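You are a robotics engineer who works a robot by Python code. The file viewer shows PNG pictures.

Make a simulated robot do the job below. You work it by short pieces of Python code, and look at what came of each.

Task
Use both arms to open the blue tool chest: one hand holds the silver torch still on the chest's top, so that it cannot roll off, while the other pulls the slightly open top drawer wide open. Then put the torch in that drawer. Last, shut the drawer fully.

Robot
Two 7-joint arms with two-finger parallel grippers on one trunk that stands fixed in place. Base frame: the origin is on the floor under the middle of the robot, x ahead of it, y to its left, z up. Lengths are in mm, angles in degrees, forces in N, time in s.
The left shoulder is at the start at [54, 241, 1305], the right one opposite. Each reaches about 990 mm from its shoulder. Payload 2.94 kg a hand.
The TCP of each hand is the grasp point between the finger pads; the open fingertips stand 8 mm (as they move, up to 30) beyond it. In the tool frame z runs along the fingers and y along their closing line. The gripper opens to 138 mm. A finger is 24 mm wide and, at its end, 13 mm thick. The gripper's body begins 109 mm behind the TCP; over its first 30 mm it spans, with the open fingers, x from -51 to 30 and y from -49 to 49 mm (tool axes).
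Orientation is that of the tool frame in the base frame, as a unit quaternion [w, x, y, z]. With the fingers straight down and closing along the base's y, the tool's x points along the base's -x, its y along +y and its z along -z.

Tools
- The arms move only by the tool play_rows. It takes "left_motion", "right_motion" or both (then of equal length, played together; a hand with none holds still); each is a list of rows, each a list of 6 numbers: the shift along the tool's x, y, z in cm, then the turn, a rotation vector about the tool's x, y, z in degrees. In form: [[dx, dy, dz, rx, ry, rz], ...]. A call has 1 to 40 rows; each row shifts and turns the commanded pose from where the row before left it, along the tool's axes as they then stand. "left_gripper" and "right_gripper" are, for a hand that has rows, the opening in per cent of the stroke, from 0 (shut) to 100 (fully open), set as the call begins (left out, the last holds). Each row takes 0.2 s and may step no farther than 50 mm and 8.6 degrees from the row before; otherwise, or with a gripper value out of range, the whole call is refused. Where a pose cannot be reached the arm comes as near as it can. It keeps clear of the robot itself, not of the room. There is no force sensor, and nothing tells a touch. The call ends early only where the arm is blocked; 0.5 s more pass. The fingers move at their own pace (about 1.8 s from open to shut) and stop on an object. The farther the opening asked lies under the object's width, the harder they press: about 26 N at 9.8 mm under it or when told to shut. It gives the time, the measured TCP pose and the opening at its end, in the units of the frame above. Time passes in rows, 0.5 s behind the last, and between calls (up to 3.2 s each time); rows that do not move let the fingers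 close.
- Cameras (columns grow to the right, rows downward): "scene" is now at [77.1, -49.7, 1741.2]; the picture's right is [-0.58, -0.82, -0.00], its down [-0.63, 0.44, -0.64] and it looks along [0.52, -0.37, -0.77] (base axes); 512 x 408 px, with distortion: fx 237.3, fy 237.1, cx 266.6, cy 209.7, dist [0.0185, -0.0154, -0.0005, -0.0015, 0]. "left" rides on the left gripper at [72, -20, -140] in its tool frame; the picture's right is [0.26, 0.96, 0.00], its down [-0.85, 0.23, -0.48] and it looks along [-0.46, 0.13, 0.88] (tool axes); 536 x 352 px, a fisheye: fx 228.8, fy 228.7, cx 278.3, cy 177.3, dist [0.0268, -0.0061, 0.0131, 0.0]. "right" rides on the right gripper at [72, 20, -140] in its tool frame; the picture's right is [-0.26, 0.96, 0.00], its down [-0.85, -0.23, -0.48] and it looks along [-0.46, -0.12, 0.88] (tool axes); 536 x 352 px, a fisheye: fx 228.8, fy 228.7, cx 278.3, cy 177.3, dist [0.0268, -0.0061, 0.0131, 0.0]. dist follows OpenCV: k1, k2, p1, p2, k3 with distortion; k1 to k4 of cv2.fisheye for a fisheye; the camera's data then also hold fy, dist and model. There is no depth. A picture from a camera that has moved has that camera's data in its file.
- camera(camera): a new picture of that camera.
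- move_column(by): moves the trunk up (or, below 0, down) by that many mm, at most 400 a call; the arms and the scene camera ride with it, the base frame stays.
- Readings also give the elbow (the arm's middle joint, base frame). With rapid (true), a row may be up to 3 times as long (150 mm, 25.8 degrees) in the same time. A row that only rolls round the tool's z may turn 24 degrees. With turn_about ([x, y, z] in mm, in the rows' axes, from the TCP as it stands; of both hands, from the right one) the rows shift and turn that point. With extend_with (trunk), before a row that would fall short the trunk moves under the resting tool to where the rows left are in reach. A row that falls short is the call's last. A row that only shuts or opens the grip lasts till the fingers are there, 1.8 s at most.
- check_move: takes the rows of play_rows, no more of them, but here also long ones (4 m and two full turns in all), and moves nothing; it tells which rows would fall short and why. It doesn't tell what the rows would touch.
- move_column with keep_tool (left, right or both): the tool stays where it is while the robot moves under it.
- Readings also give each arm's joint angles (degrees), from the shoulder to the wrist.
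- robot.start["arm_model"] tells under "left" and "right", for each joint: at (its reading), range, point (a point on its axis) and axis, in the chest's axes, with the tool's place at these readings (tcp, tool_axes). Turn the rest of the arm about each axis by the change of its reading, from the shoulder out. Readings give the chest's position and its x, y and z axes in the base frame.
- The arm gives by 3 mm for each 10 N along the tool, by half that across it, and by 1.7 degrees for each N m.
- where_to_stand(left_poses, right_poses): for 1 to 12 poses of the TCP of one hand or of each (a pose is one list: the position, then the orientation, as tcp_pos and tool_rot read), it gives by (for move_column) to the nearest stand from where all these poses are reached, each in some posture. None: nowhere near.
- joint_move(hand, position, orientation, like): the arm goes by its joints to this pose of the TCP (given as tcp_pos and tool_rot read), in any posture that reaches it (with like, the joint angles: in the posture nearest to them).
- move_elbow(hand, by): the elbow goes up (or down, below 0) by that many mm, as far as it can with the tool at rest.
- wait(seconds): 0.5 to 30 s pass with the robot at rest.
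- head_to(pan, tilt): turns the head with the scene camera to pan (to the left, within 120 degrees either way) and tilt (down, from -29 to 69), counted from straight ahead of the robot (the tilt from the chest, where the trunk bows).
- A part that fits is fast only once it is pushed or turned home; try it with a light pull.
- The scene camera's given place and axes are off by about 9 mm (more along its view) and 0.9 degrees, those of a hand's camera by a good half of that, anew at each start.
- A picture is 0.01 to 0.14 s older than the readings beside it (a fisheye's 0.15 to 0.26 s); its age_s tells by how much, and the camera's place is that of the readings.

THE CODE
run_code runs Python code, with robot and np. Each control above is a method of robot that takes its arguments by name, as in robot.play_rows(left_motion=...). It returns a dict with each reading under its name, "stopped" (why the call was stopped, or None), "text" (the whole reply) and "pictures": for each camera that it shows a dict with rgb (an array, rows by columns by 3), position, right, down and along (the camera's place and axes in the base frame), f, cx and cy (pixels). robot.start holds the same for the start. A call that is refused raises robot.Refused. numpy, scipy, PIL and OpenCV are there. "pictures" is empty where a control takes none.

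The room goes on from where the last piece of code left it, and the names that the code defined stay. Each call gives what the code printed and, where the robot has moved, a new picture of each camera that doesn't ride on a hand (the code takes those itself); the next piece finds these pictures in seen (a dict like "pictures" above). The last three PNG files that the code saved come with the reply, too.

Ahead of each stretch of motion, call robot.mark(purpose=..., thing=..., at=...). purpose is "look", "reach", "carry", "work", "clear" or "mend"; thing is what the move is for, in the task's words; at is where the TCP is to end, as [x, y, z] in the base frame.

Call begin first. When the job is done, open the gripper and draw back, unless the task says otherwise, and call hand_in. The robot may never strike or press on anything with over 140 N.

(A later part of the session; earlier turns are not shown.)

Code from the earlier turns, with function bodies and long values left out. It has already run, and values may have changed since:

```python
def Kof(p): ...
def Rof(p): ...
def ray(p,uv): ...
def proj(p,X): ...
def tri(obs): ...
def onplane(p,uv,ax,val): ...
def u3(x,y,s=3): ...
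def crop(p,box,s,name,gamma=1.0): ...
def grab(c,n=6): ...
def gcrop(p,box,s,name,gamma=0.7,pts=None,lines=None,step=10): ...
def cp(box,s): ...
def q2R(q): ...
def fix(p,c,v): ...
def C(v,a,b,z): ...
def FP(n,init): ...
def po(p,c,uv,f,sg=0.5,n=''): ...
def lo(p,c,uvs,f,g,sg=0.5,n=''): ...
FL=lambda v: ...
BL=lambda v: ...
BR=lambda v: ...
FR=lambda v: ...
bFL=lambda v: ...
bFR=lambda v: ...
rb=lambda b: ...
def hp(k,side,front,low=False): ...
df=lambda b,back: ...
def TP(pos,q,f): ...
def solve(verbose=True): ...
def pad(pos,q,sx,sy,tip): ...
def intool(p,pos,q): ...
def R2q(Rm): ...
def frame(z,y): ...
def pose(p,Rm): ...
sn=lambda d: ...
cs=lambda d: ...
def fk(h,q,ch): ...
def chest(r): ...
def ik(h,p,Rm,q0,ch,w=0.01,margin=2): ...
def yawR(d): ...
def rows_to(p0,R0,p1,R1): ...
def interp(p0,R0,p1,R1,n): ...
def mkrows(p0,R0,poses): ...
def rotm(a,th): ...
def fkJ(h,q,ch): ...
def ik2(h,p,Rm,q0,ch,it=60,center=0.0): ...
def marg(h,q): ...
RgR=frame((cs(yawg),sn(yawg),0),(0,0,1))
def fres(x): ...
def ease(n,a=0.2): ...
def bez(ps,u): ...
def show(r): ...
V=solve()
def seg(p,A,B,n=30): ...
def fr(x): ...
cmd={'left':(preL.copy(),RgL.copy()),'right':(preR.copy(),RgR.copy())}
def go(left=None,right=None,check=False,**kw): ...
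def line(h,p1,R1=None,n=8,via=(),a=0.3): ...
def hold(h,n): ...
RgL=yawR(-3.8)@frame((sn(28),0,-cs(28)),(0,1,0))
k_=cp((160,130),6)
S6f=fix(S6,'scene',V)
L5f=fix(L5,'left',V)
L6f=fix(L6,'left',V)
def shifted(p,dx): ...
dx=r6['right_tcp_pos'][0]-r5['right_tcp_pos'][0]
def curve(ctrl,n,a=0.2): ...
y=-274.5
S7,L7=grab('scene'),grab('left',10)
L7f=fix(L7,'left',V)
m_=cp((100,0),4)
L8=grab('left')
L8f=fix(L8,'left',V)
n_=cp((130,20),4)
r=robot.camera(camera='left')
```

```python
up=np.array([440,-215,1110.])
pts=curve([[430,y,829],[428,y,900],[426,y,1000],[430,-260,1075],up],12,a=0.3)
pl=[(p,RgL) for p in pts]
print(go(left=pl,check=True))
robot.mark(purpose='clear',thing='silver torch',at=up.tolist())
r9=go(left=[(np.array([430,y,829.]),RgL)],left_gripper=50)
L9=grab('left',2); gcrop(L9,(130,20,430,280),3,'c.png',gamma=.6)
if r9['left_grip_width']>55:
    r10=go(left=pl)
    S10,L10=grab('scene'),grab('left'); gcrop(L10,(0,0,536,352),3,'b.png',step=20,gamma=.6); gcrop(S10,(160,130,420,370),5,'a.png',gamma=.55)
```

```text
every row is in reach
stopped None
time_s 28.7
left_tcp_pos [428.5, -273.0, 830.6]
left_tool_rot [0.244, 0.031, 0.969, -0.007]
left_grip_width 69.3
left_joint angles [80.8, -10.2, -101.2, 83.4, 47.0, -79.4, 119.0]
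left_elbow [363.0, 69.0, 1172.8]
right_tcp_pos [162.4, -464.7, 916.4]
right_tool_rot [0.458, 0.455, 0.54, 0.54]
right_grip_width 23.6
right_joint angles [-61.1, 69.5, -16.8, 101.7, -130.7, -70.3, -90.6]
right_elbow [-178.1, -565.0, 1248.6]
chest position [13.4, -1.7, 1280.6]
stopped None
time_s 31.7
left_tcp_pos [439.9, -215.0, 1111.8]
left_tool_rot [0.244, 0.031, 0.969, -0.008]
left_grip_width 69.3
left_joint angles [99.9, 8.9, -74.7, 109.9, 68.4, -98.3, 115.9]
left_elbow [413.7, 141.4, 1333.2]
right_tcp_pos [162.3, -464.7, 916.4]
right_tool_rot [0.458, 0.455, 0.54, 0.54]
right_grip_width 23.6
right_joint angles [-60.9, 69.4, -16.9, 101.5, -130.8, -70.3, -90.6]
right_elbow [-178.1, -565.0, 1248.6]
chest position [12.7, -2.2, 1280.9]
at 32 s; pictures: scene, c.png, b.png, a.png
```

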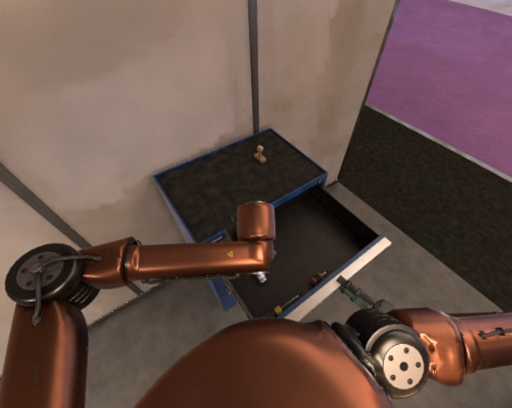

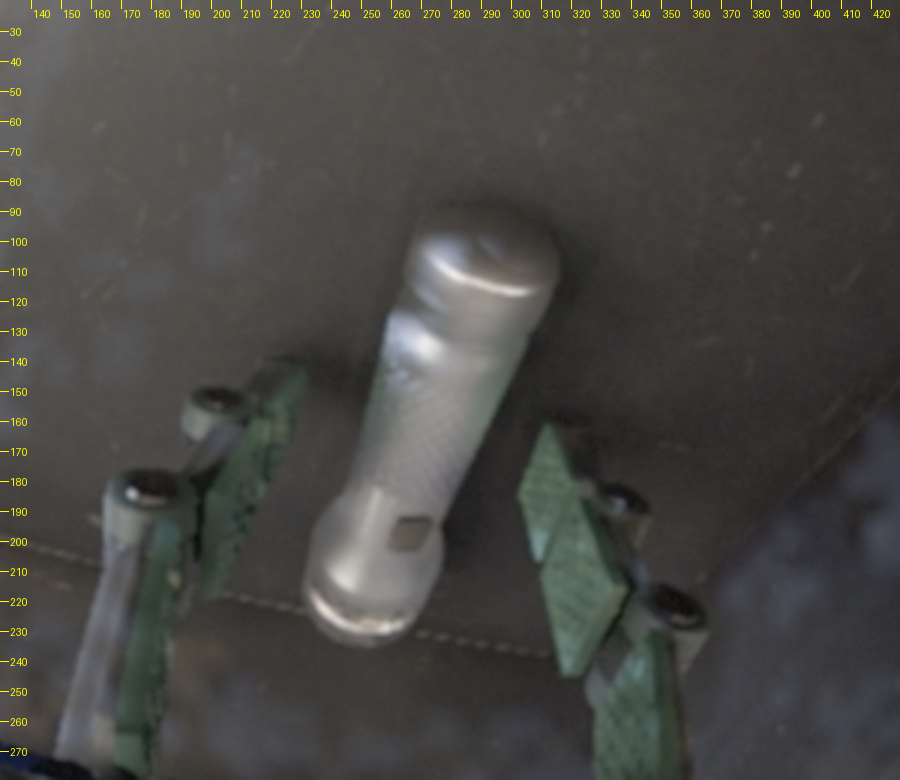

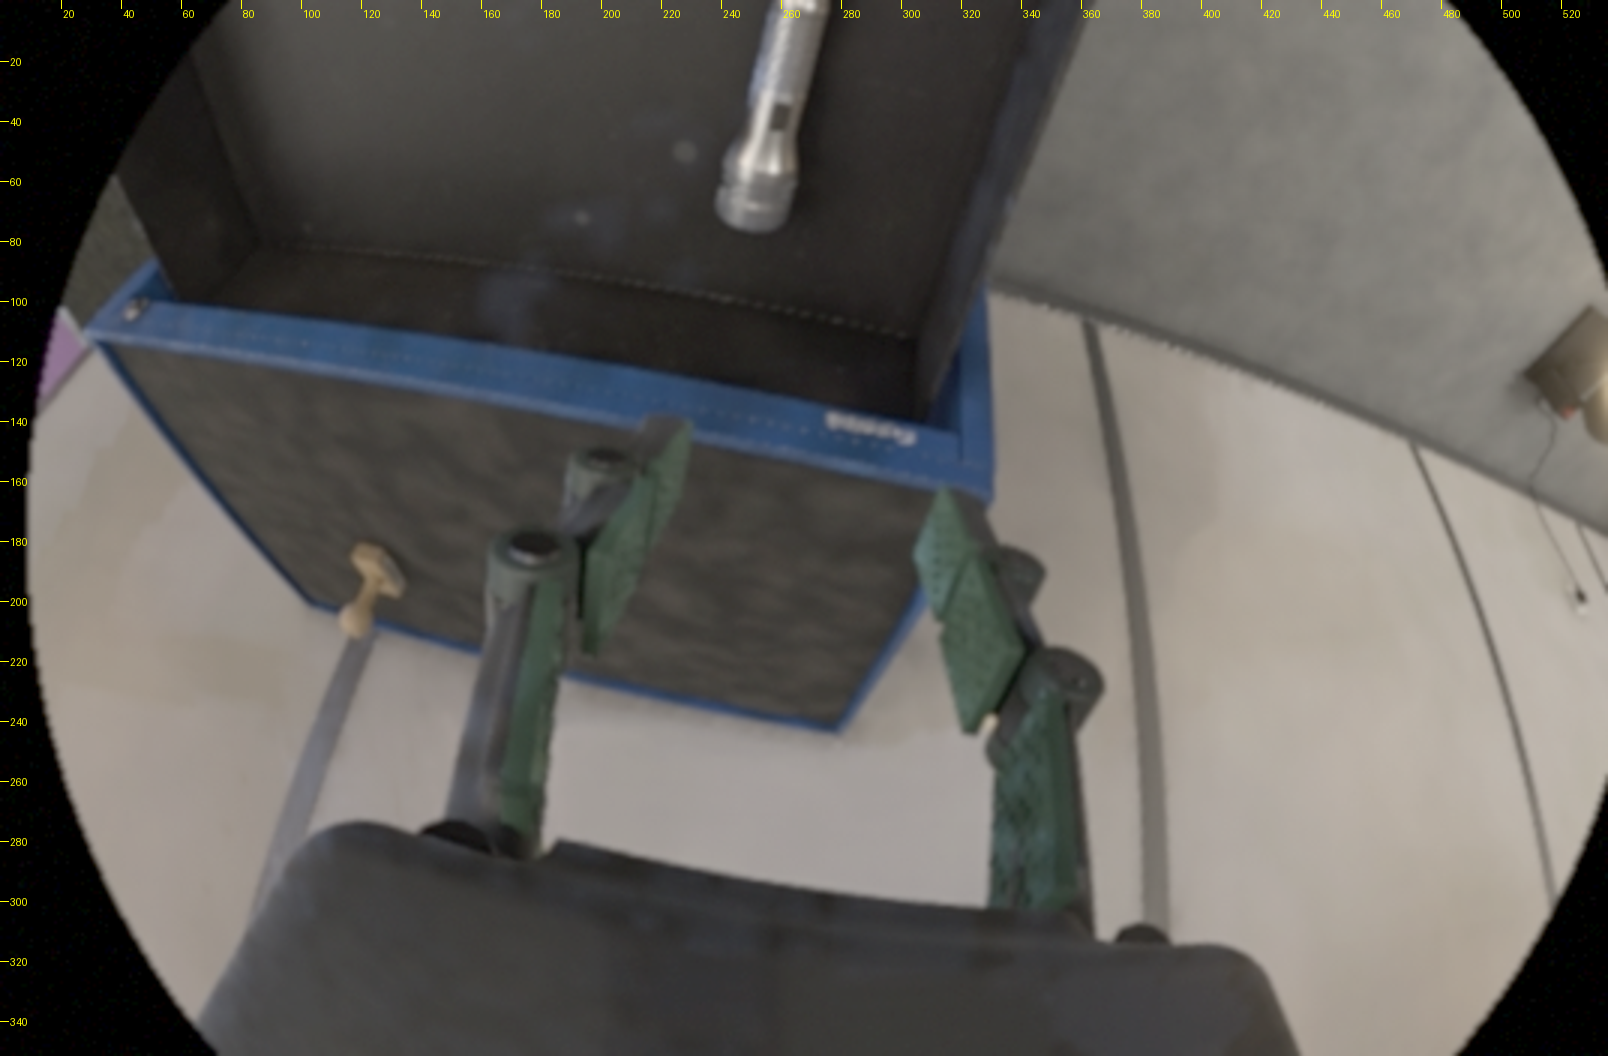

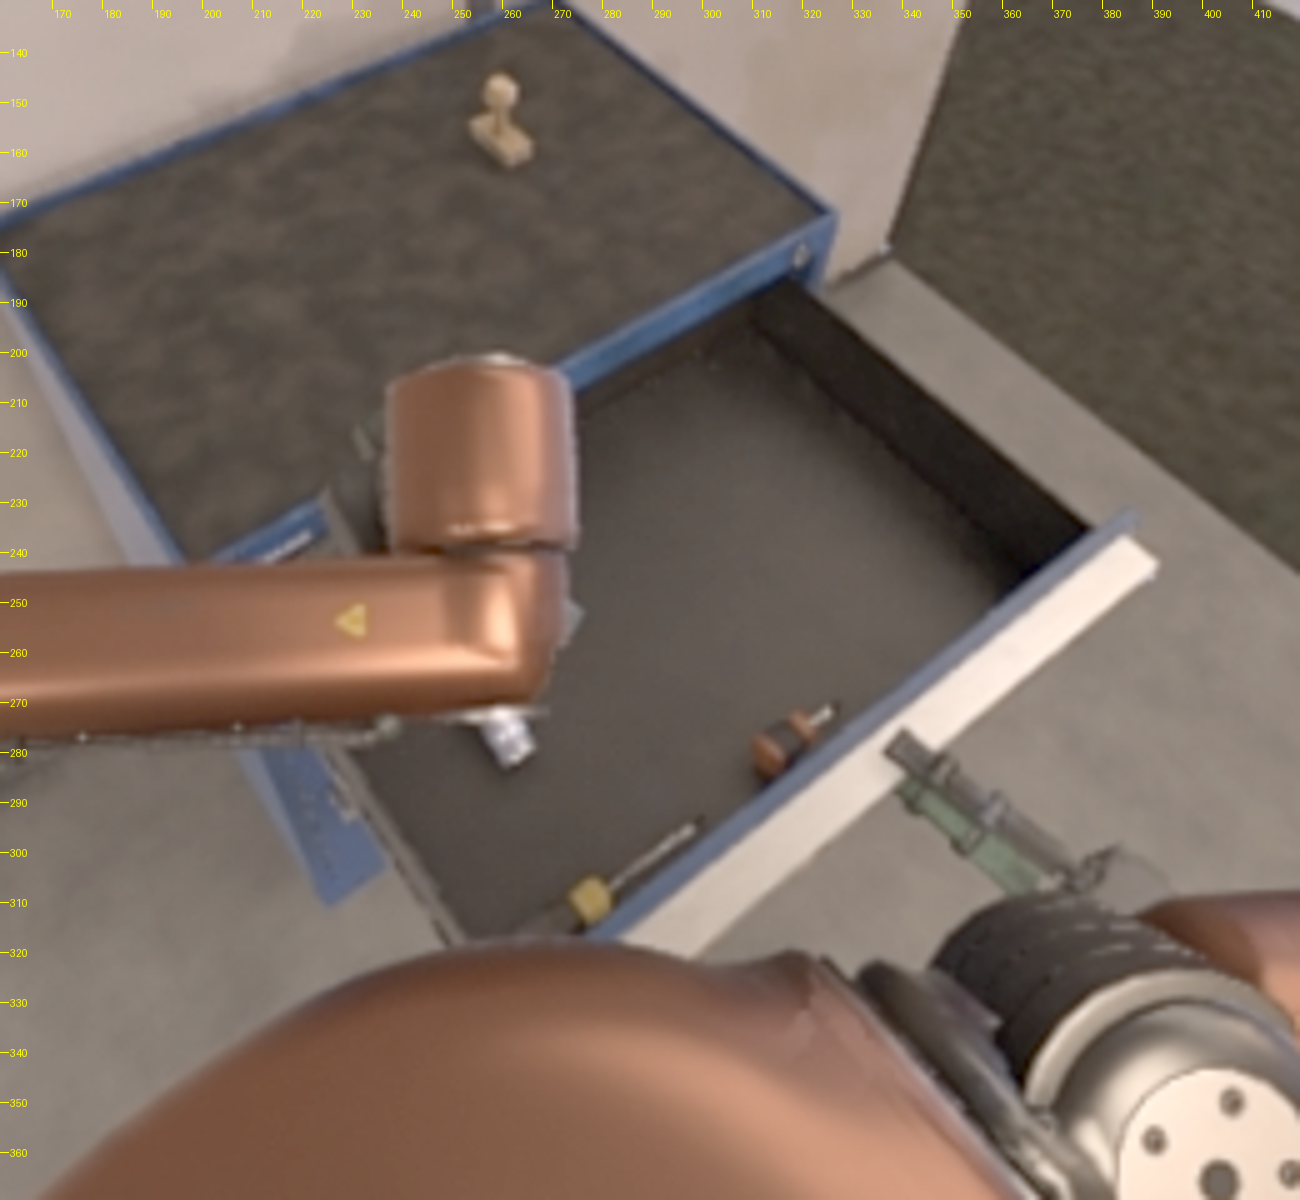

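```python
t2=np.array([538.5,-465.8,916.2])
n=24; tt=(np.arange(n)+.5)/n; v=np.minimum(1,np.minimum(tt/0.2,(1-tt)/0.35)); us=np.cumsum(v)/v.sum()
p0=cmd['right'][0]; pr=[(p0+(t2-p0)*u,RgR) for u in us]
print(go(right=pr,check=True))
robot.mark(purpose='work',thing='top drawer',at=t2.tolist())
r11=go(right=pr)
S11,L11,R11=grab('scene'),grab('left'),grab('right'); gcrop(R11,(0,0,536,352),3,'c.png',step=20); gcrop(L11,(0,0,380,200),4,'b.png',step=20); gcrop(S11,(160,130,380,330),6,'a.png',gamma=.6)
```

```text
every row is in reach
stopped None
time_s 36.8
left_tcp_pos [439.7, -214.9, 1111.9]
left_tool_rot [0.244, 0.031, 0.969, -0.007]
left_grip_width 69.3
left_joint angles [100.7, 9.1, -74.8, 109.9, 69.1, -97.9, 116.1]
left_elbow [414.2, 138.4, 1339.3]
right_tcp_pos [536.6, -463.9, 916.0]
right_tool_rot [0.457, 0.454, 0.541, 0.541]
right_grip_width 23.6
right_joint angles [-9.8, 66.3, -23.4, 90.7, -120.1, -32.4, -88.5]
right_elbow [8.9, -589.0, 1116.5]
chest position [13.7, -1.4, 1280.3]
at 37 s; pictures: scene, c.png, b.png, a.png
```

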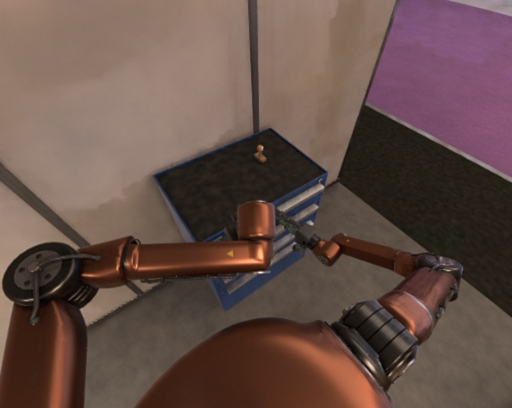

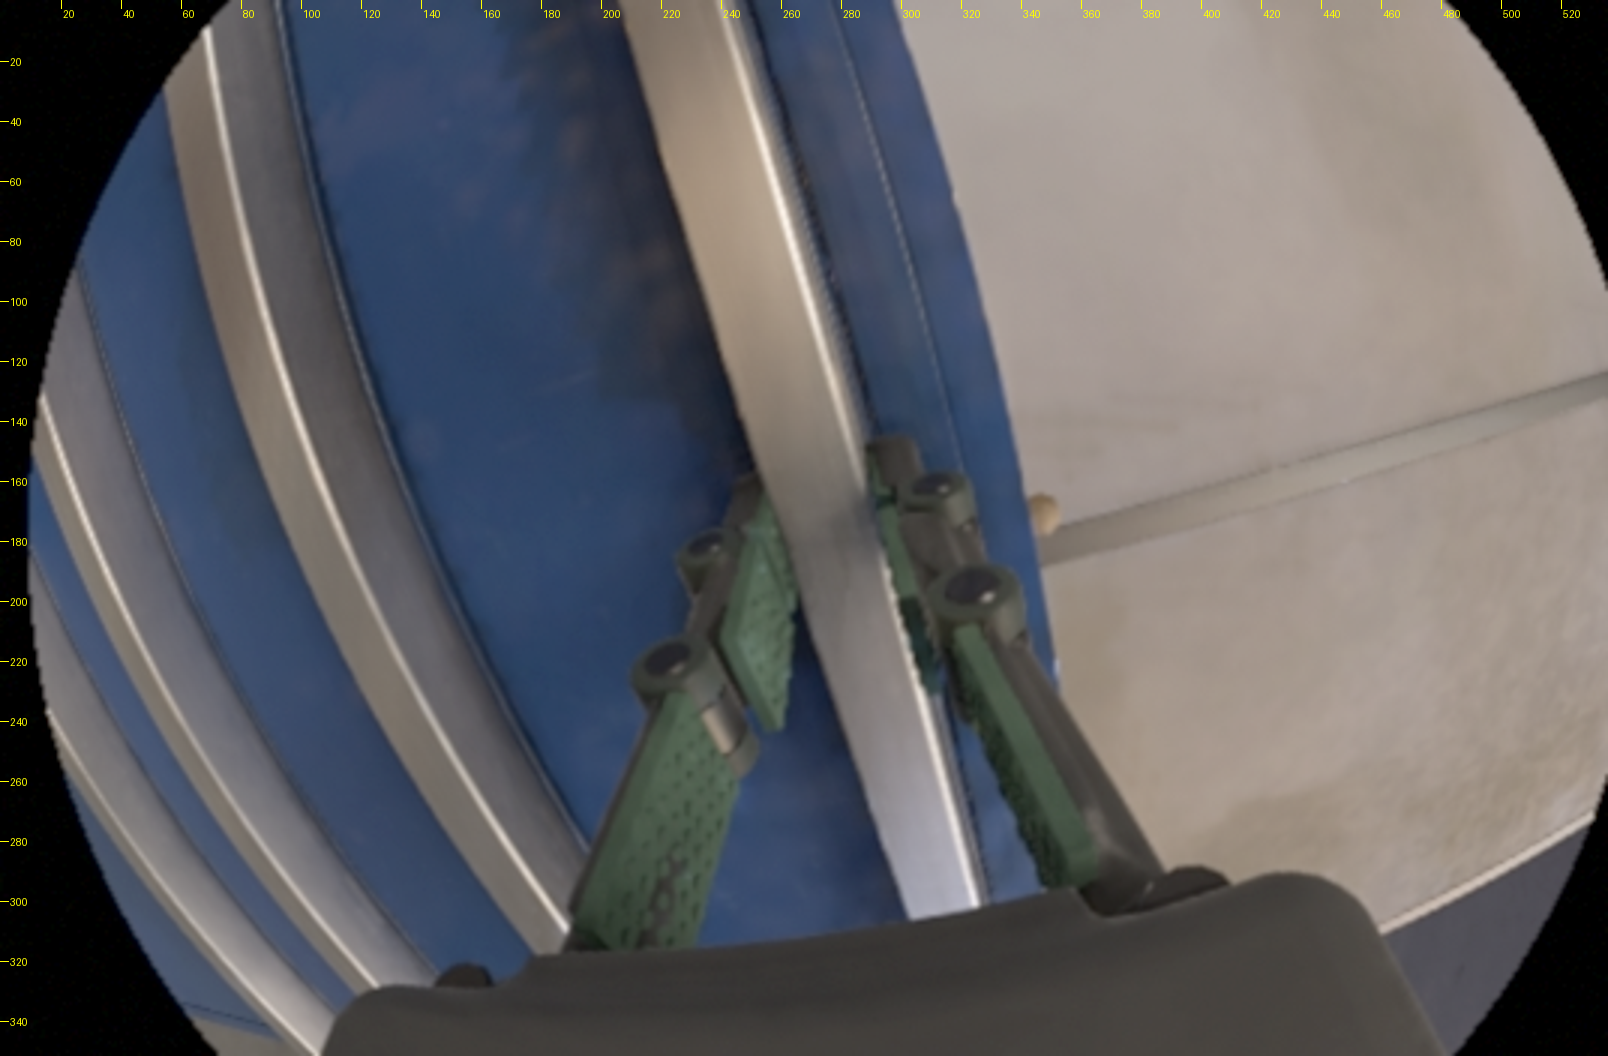

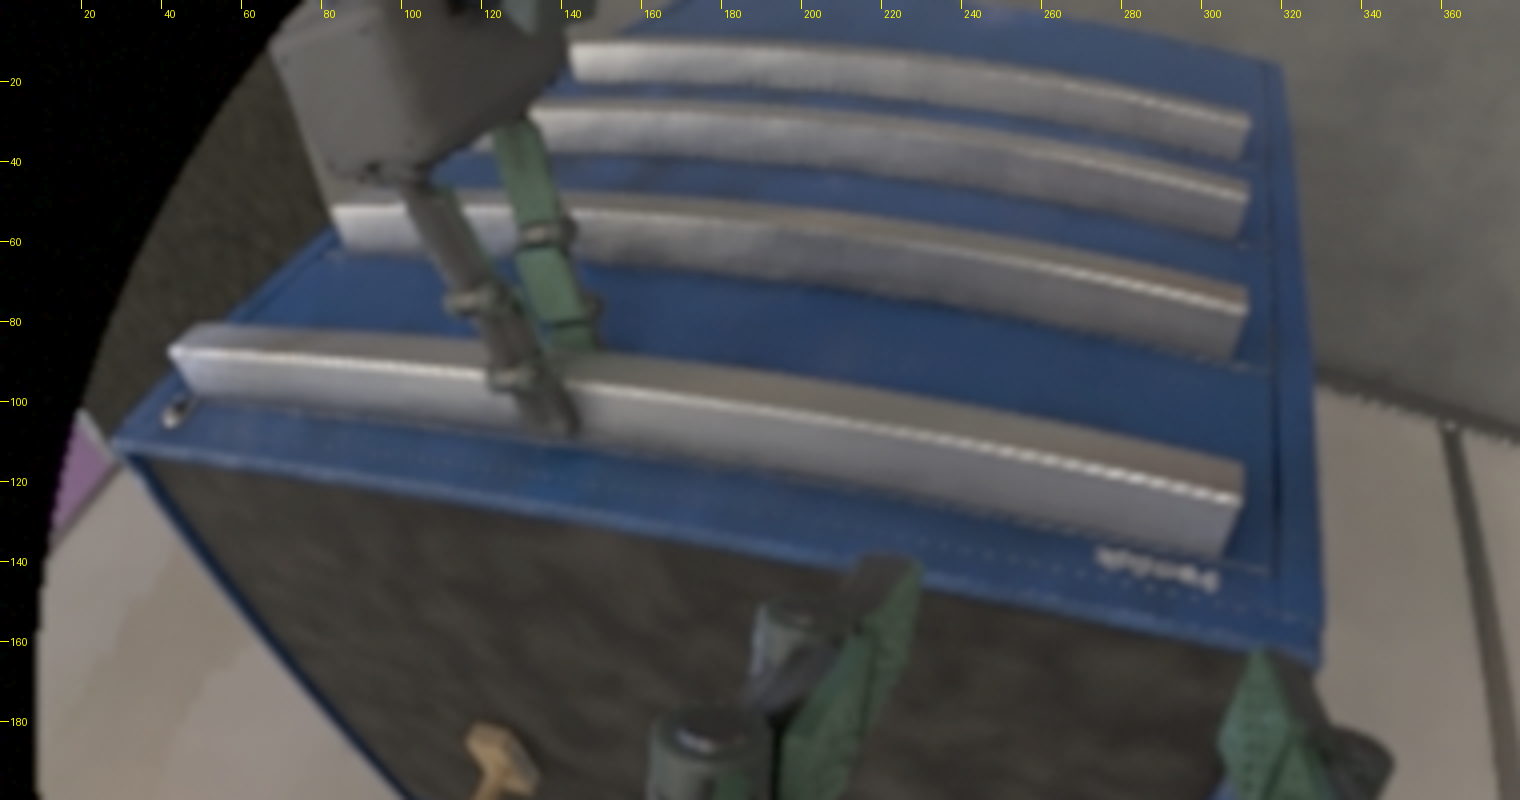

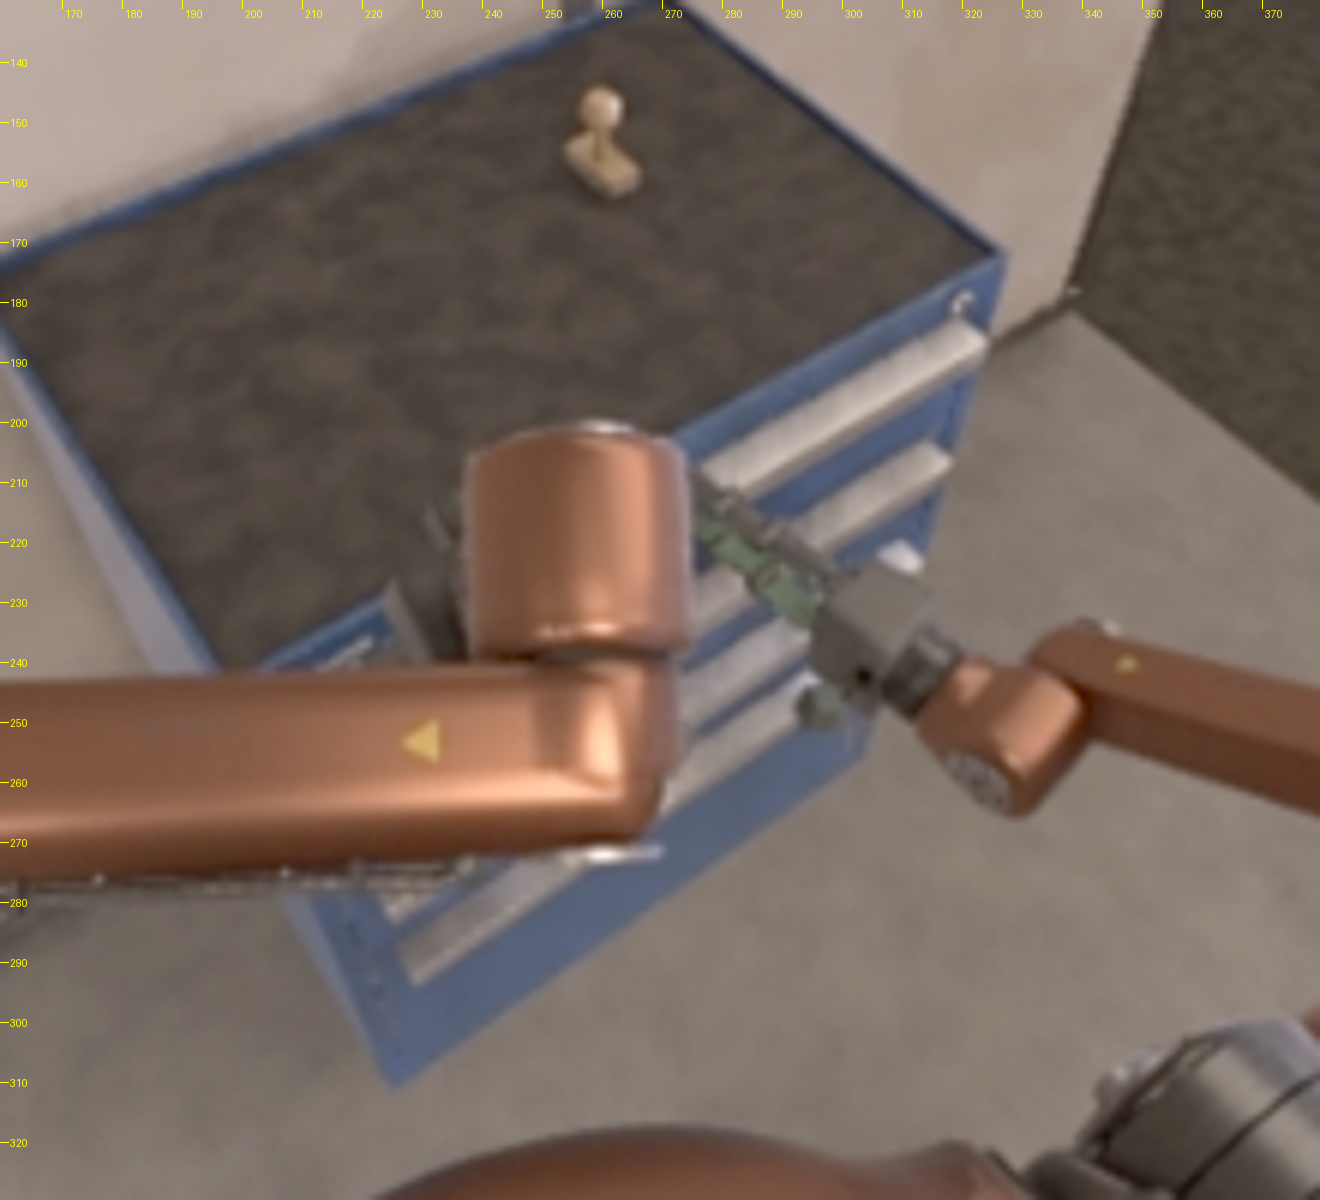

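```python
t3=np.array([542,-465.5,916.2])
robot.mark(purpose='work',thing='top drawer',at=t3.tolist())
r12=go(right=line('right',t3,n=2))
L12=grab('left'); gcrop(L12,(240,50,350,170),9,'b.png'); gcrop(L11,(240,50,350,170),9,'a.png')
```

```text
stopped None
time_s 37.5
left_tcp_pos [439.1, -214.6, 1110.9]
left_tool_rot [0.244, 0.031, 0.969, -0.007]
left_grip_width 69.3
left_joint angles [100.7, 9.2, -74.8, 109.9, 69.1, -97.9, 116.1]
left_elbow [414.2, 138.4, 1339.3]
right_tcp_pos [536.7, -463.9, 915.9]
right_tool_rot [0.457, 0.454, 0.541, 0.541]
right_grip_width 23.6
right_joint angles [-9.6, 66.3, -23.6, 90.6, -120.2, -32.4, -88.3]
right_elbow [11.7, -589.7, 1116.9]
chest position [11.5, -2.6, 1279.0]
at 37 s; pictures: scene, b.png, a.png
```

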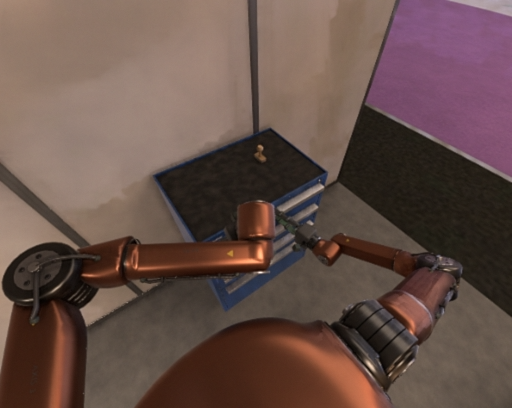

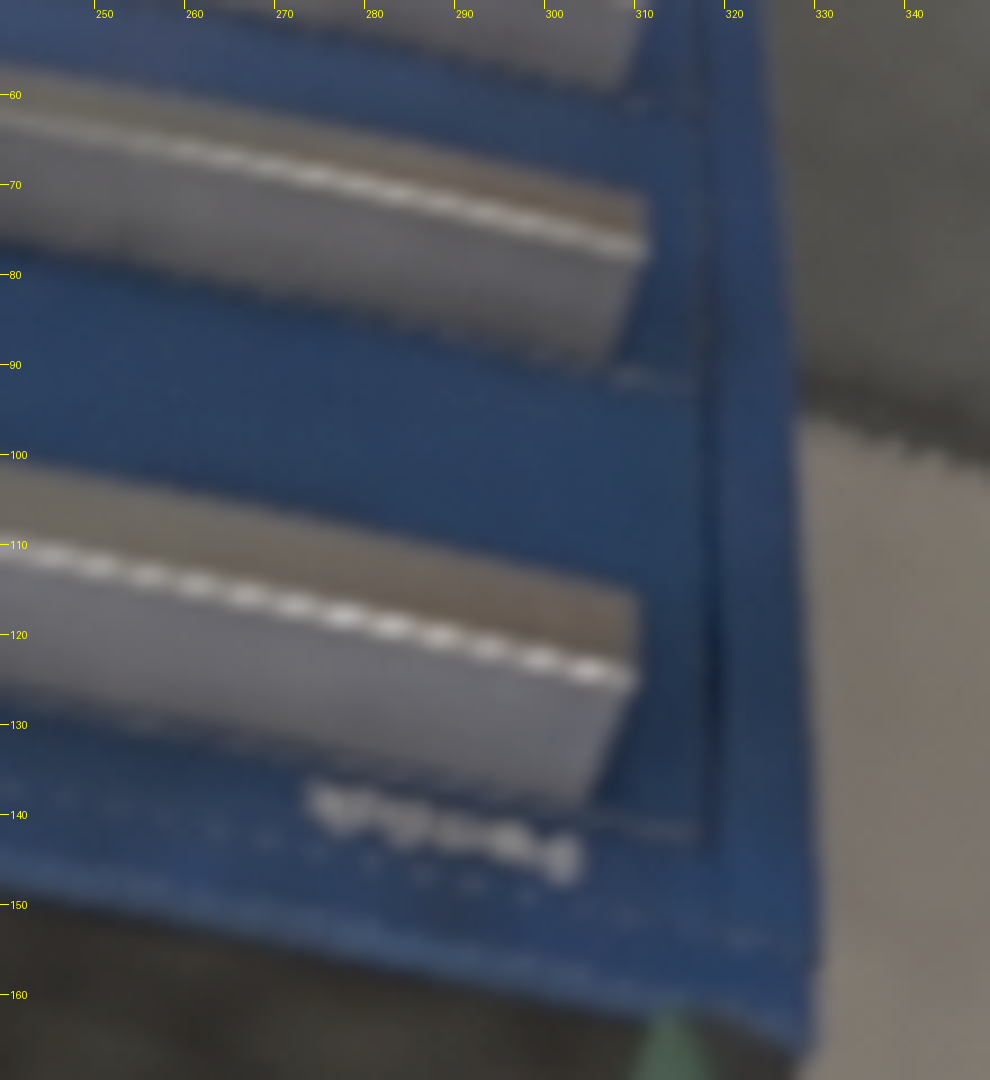

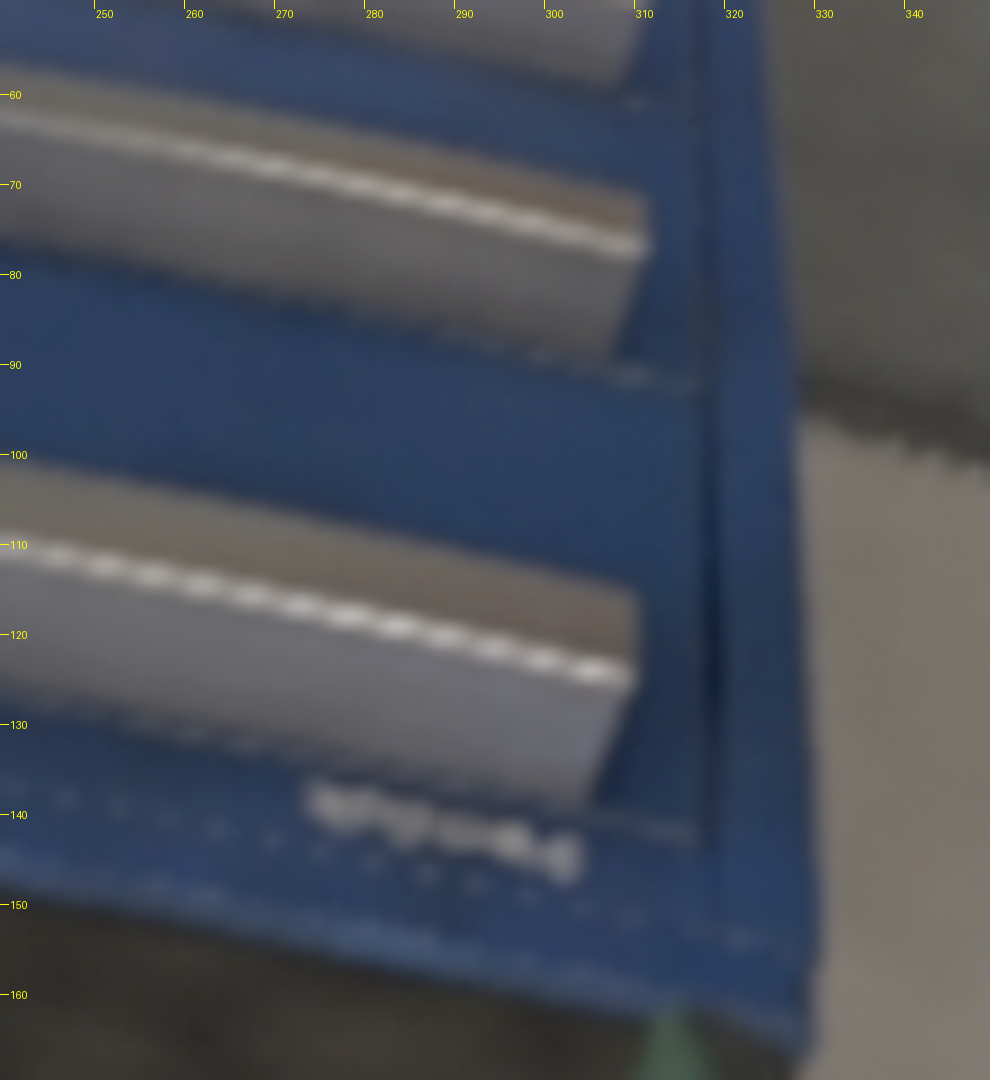

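```python
t4=np.array([395,-491,920.])
robot.mark(purpose='clear',thing='top drawer handle',at=t4.tolist())
r13=go(right=line('right',np.array([538,-465.5,916.2]),n=3),right_gripper=55)
if r13['right_grip_width']>50:
    r14=go(right=line('right',t4,n=8),right_gripper=100)
S14,L14,R14=grab('scene'),grab('left'),grab('right'); gcrop(R14,(0,0,536,352),2,'c.png',step=20); gcrop(L14,(0,0,380,260),4,'b.png',step=20); gcrop(L14,(240,50,350,170),9,'a.png')
```

```text
stopped None
time_s 39.3
left_tcp_pos [438.5, -213.2, 1111.5]
left_tool_rot [0.243, 0.032, 0.969, -0.008]
left_grip_width 69.3
left_joint angles [100.6, 9.2, -74.8, 110.0, 69.1, -97.9, 116.1]
left_elbow [417.6, 141.5, 1336.4]
right_tcp_pos [537.0, -463.9, 916.7]
right_tool_rot [0.455, 0.455, 0.54, 0.543]
right_grip_width 75.5
right_joint angles [-9.4, 66.3, -23.7, 90.6, -120.2, -32.5, -87.9]
right_elbow [11.0, -588.5, 1114.4]
chest position [11.3, -1.1, 1280.0]
stopped None
time_s 41.3
left_tcp_pos [438.7, -213.6, 1111.3]
left_tool_rot [0.243, 0.032, 0.969, -0.008]
left_grip_width 69.3
left_joint angles [100.6, 9.1, -74.9, 109.9, 69.0, -97.9, 116.1]
left_elbow [417.6, 141.5, 1336.4]
right_tcp_pos [394.0, -488.6, 920.9]
right_tool_rot [0.454, 0.455, 0.541, 0.542]
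right_grip_width 138.1
right_joint angles [-32.4, 73.9, -18.7, 98.7, -119.1, -47.6, -88.0]
right_elbow [-69.3, -600.0, 1189.2]
chest position [11.2, -1.1, 1280.0]
at 41 s; pictures: scene, c.png, b.png, a.png
```

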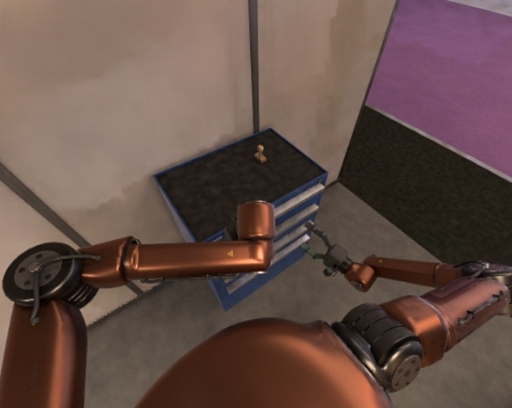

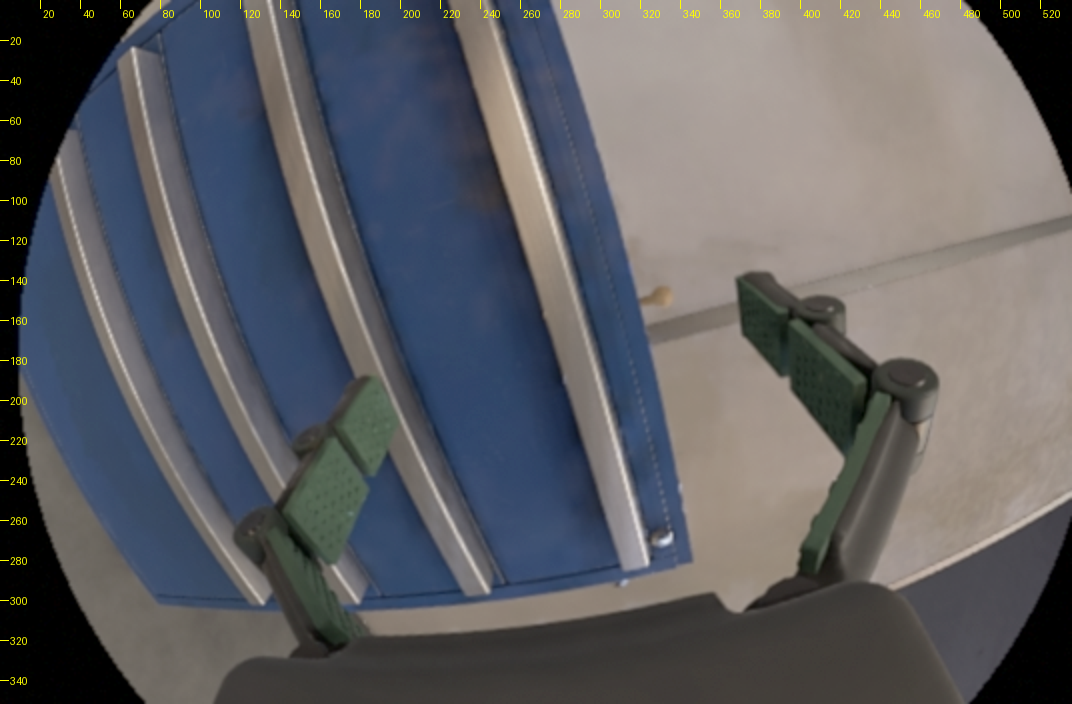

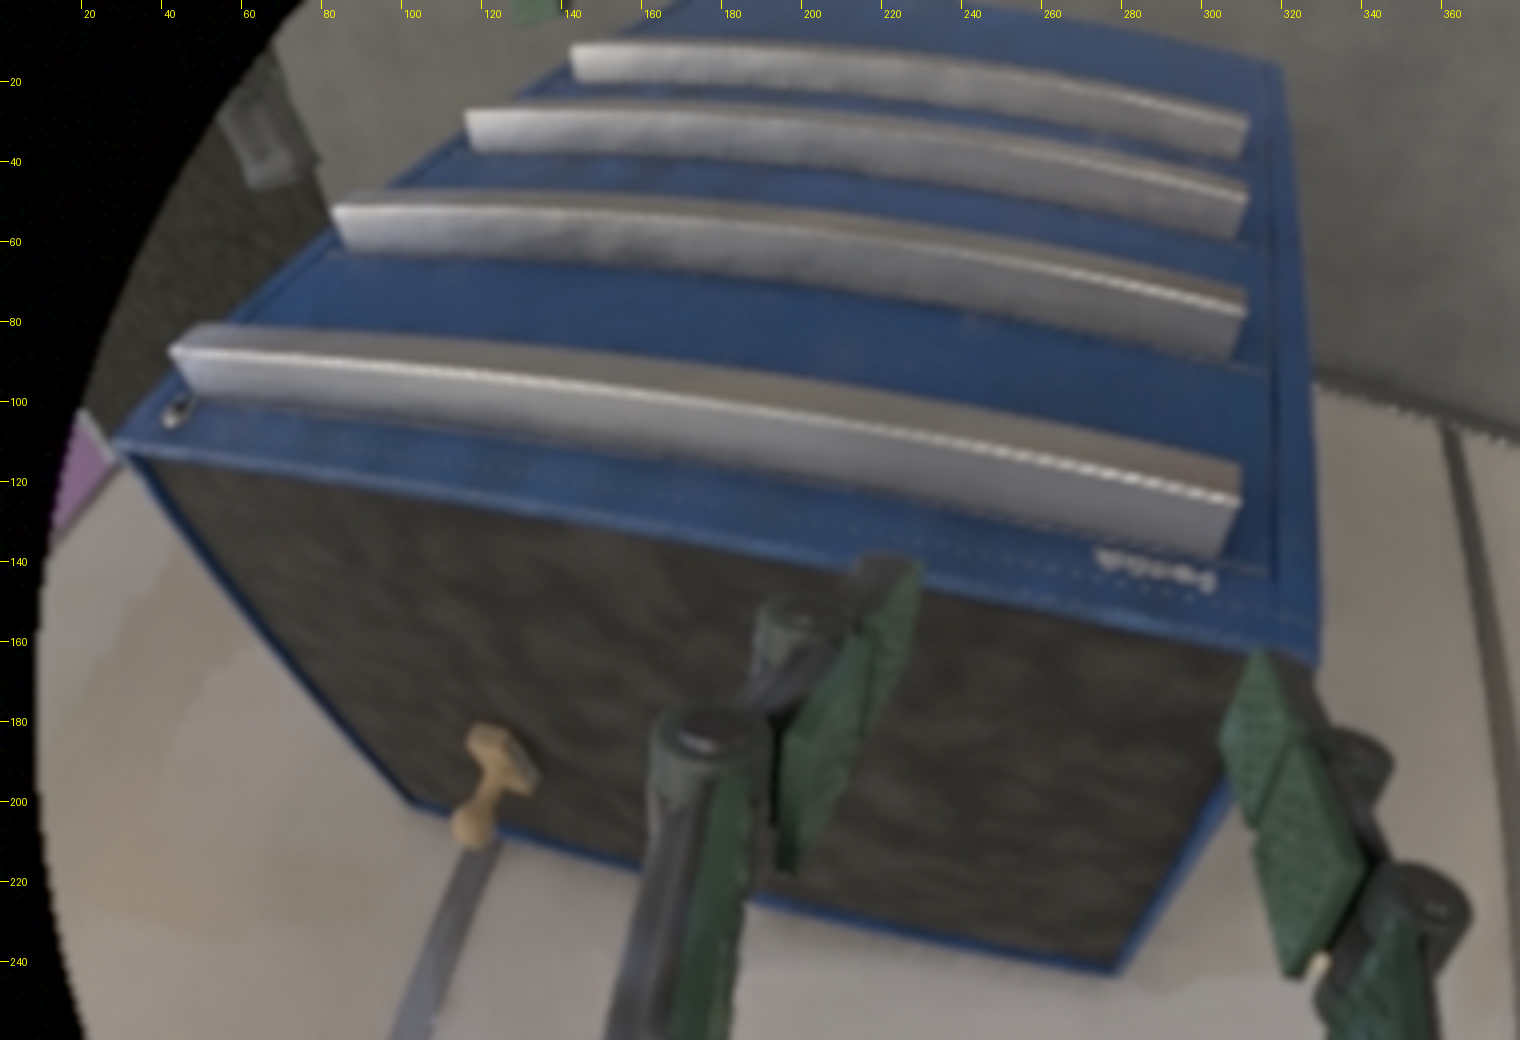

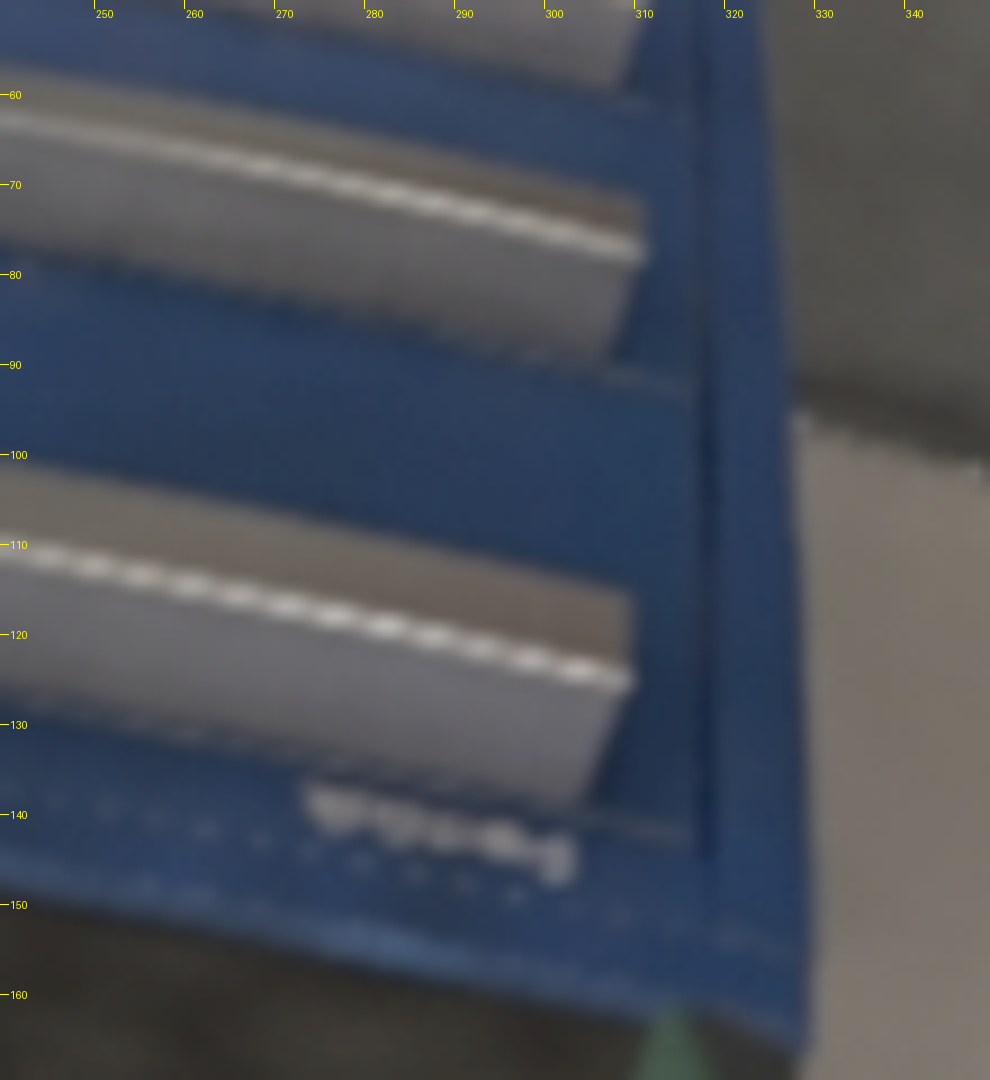

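Request:
hand_in()

```text
Handed in.
```

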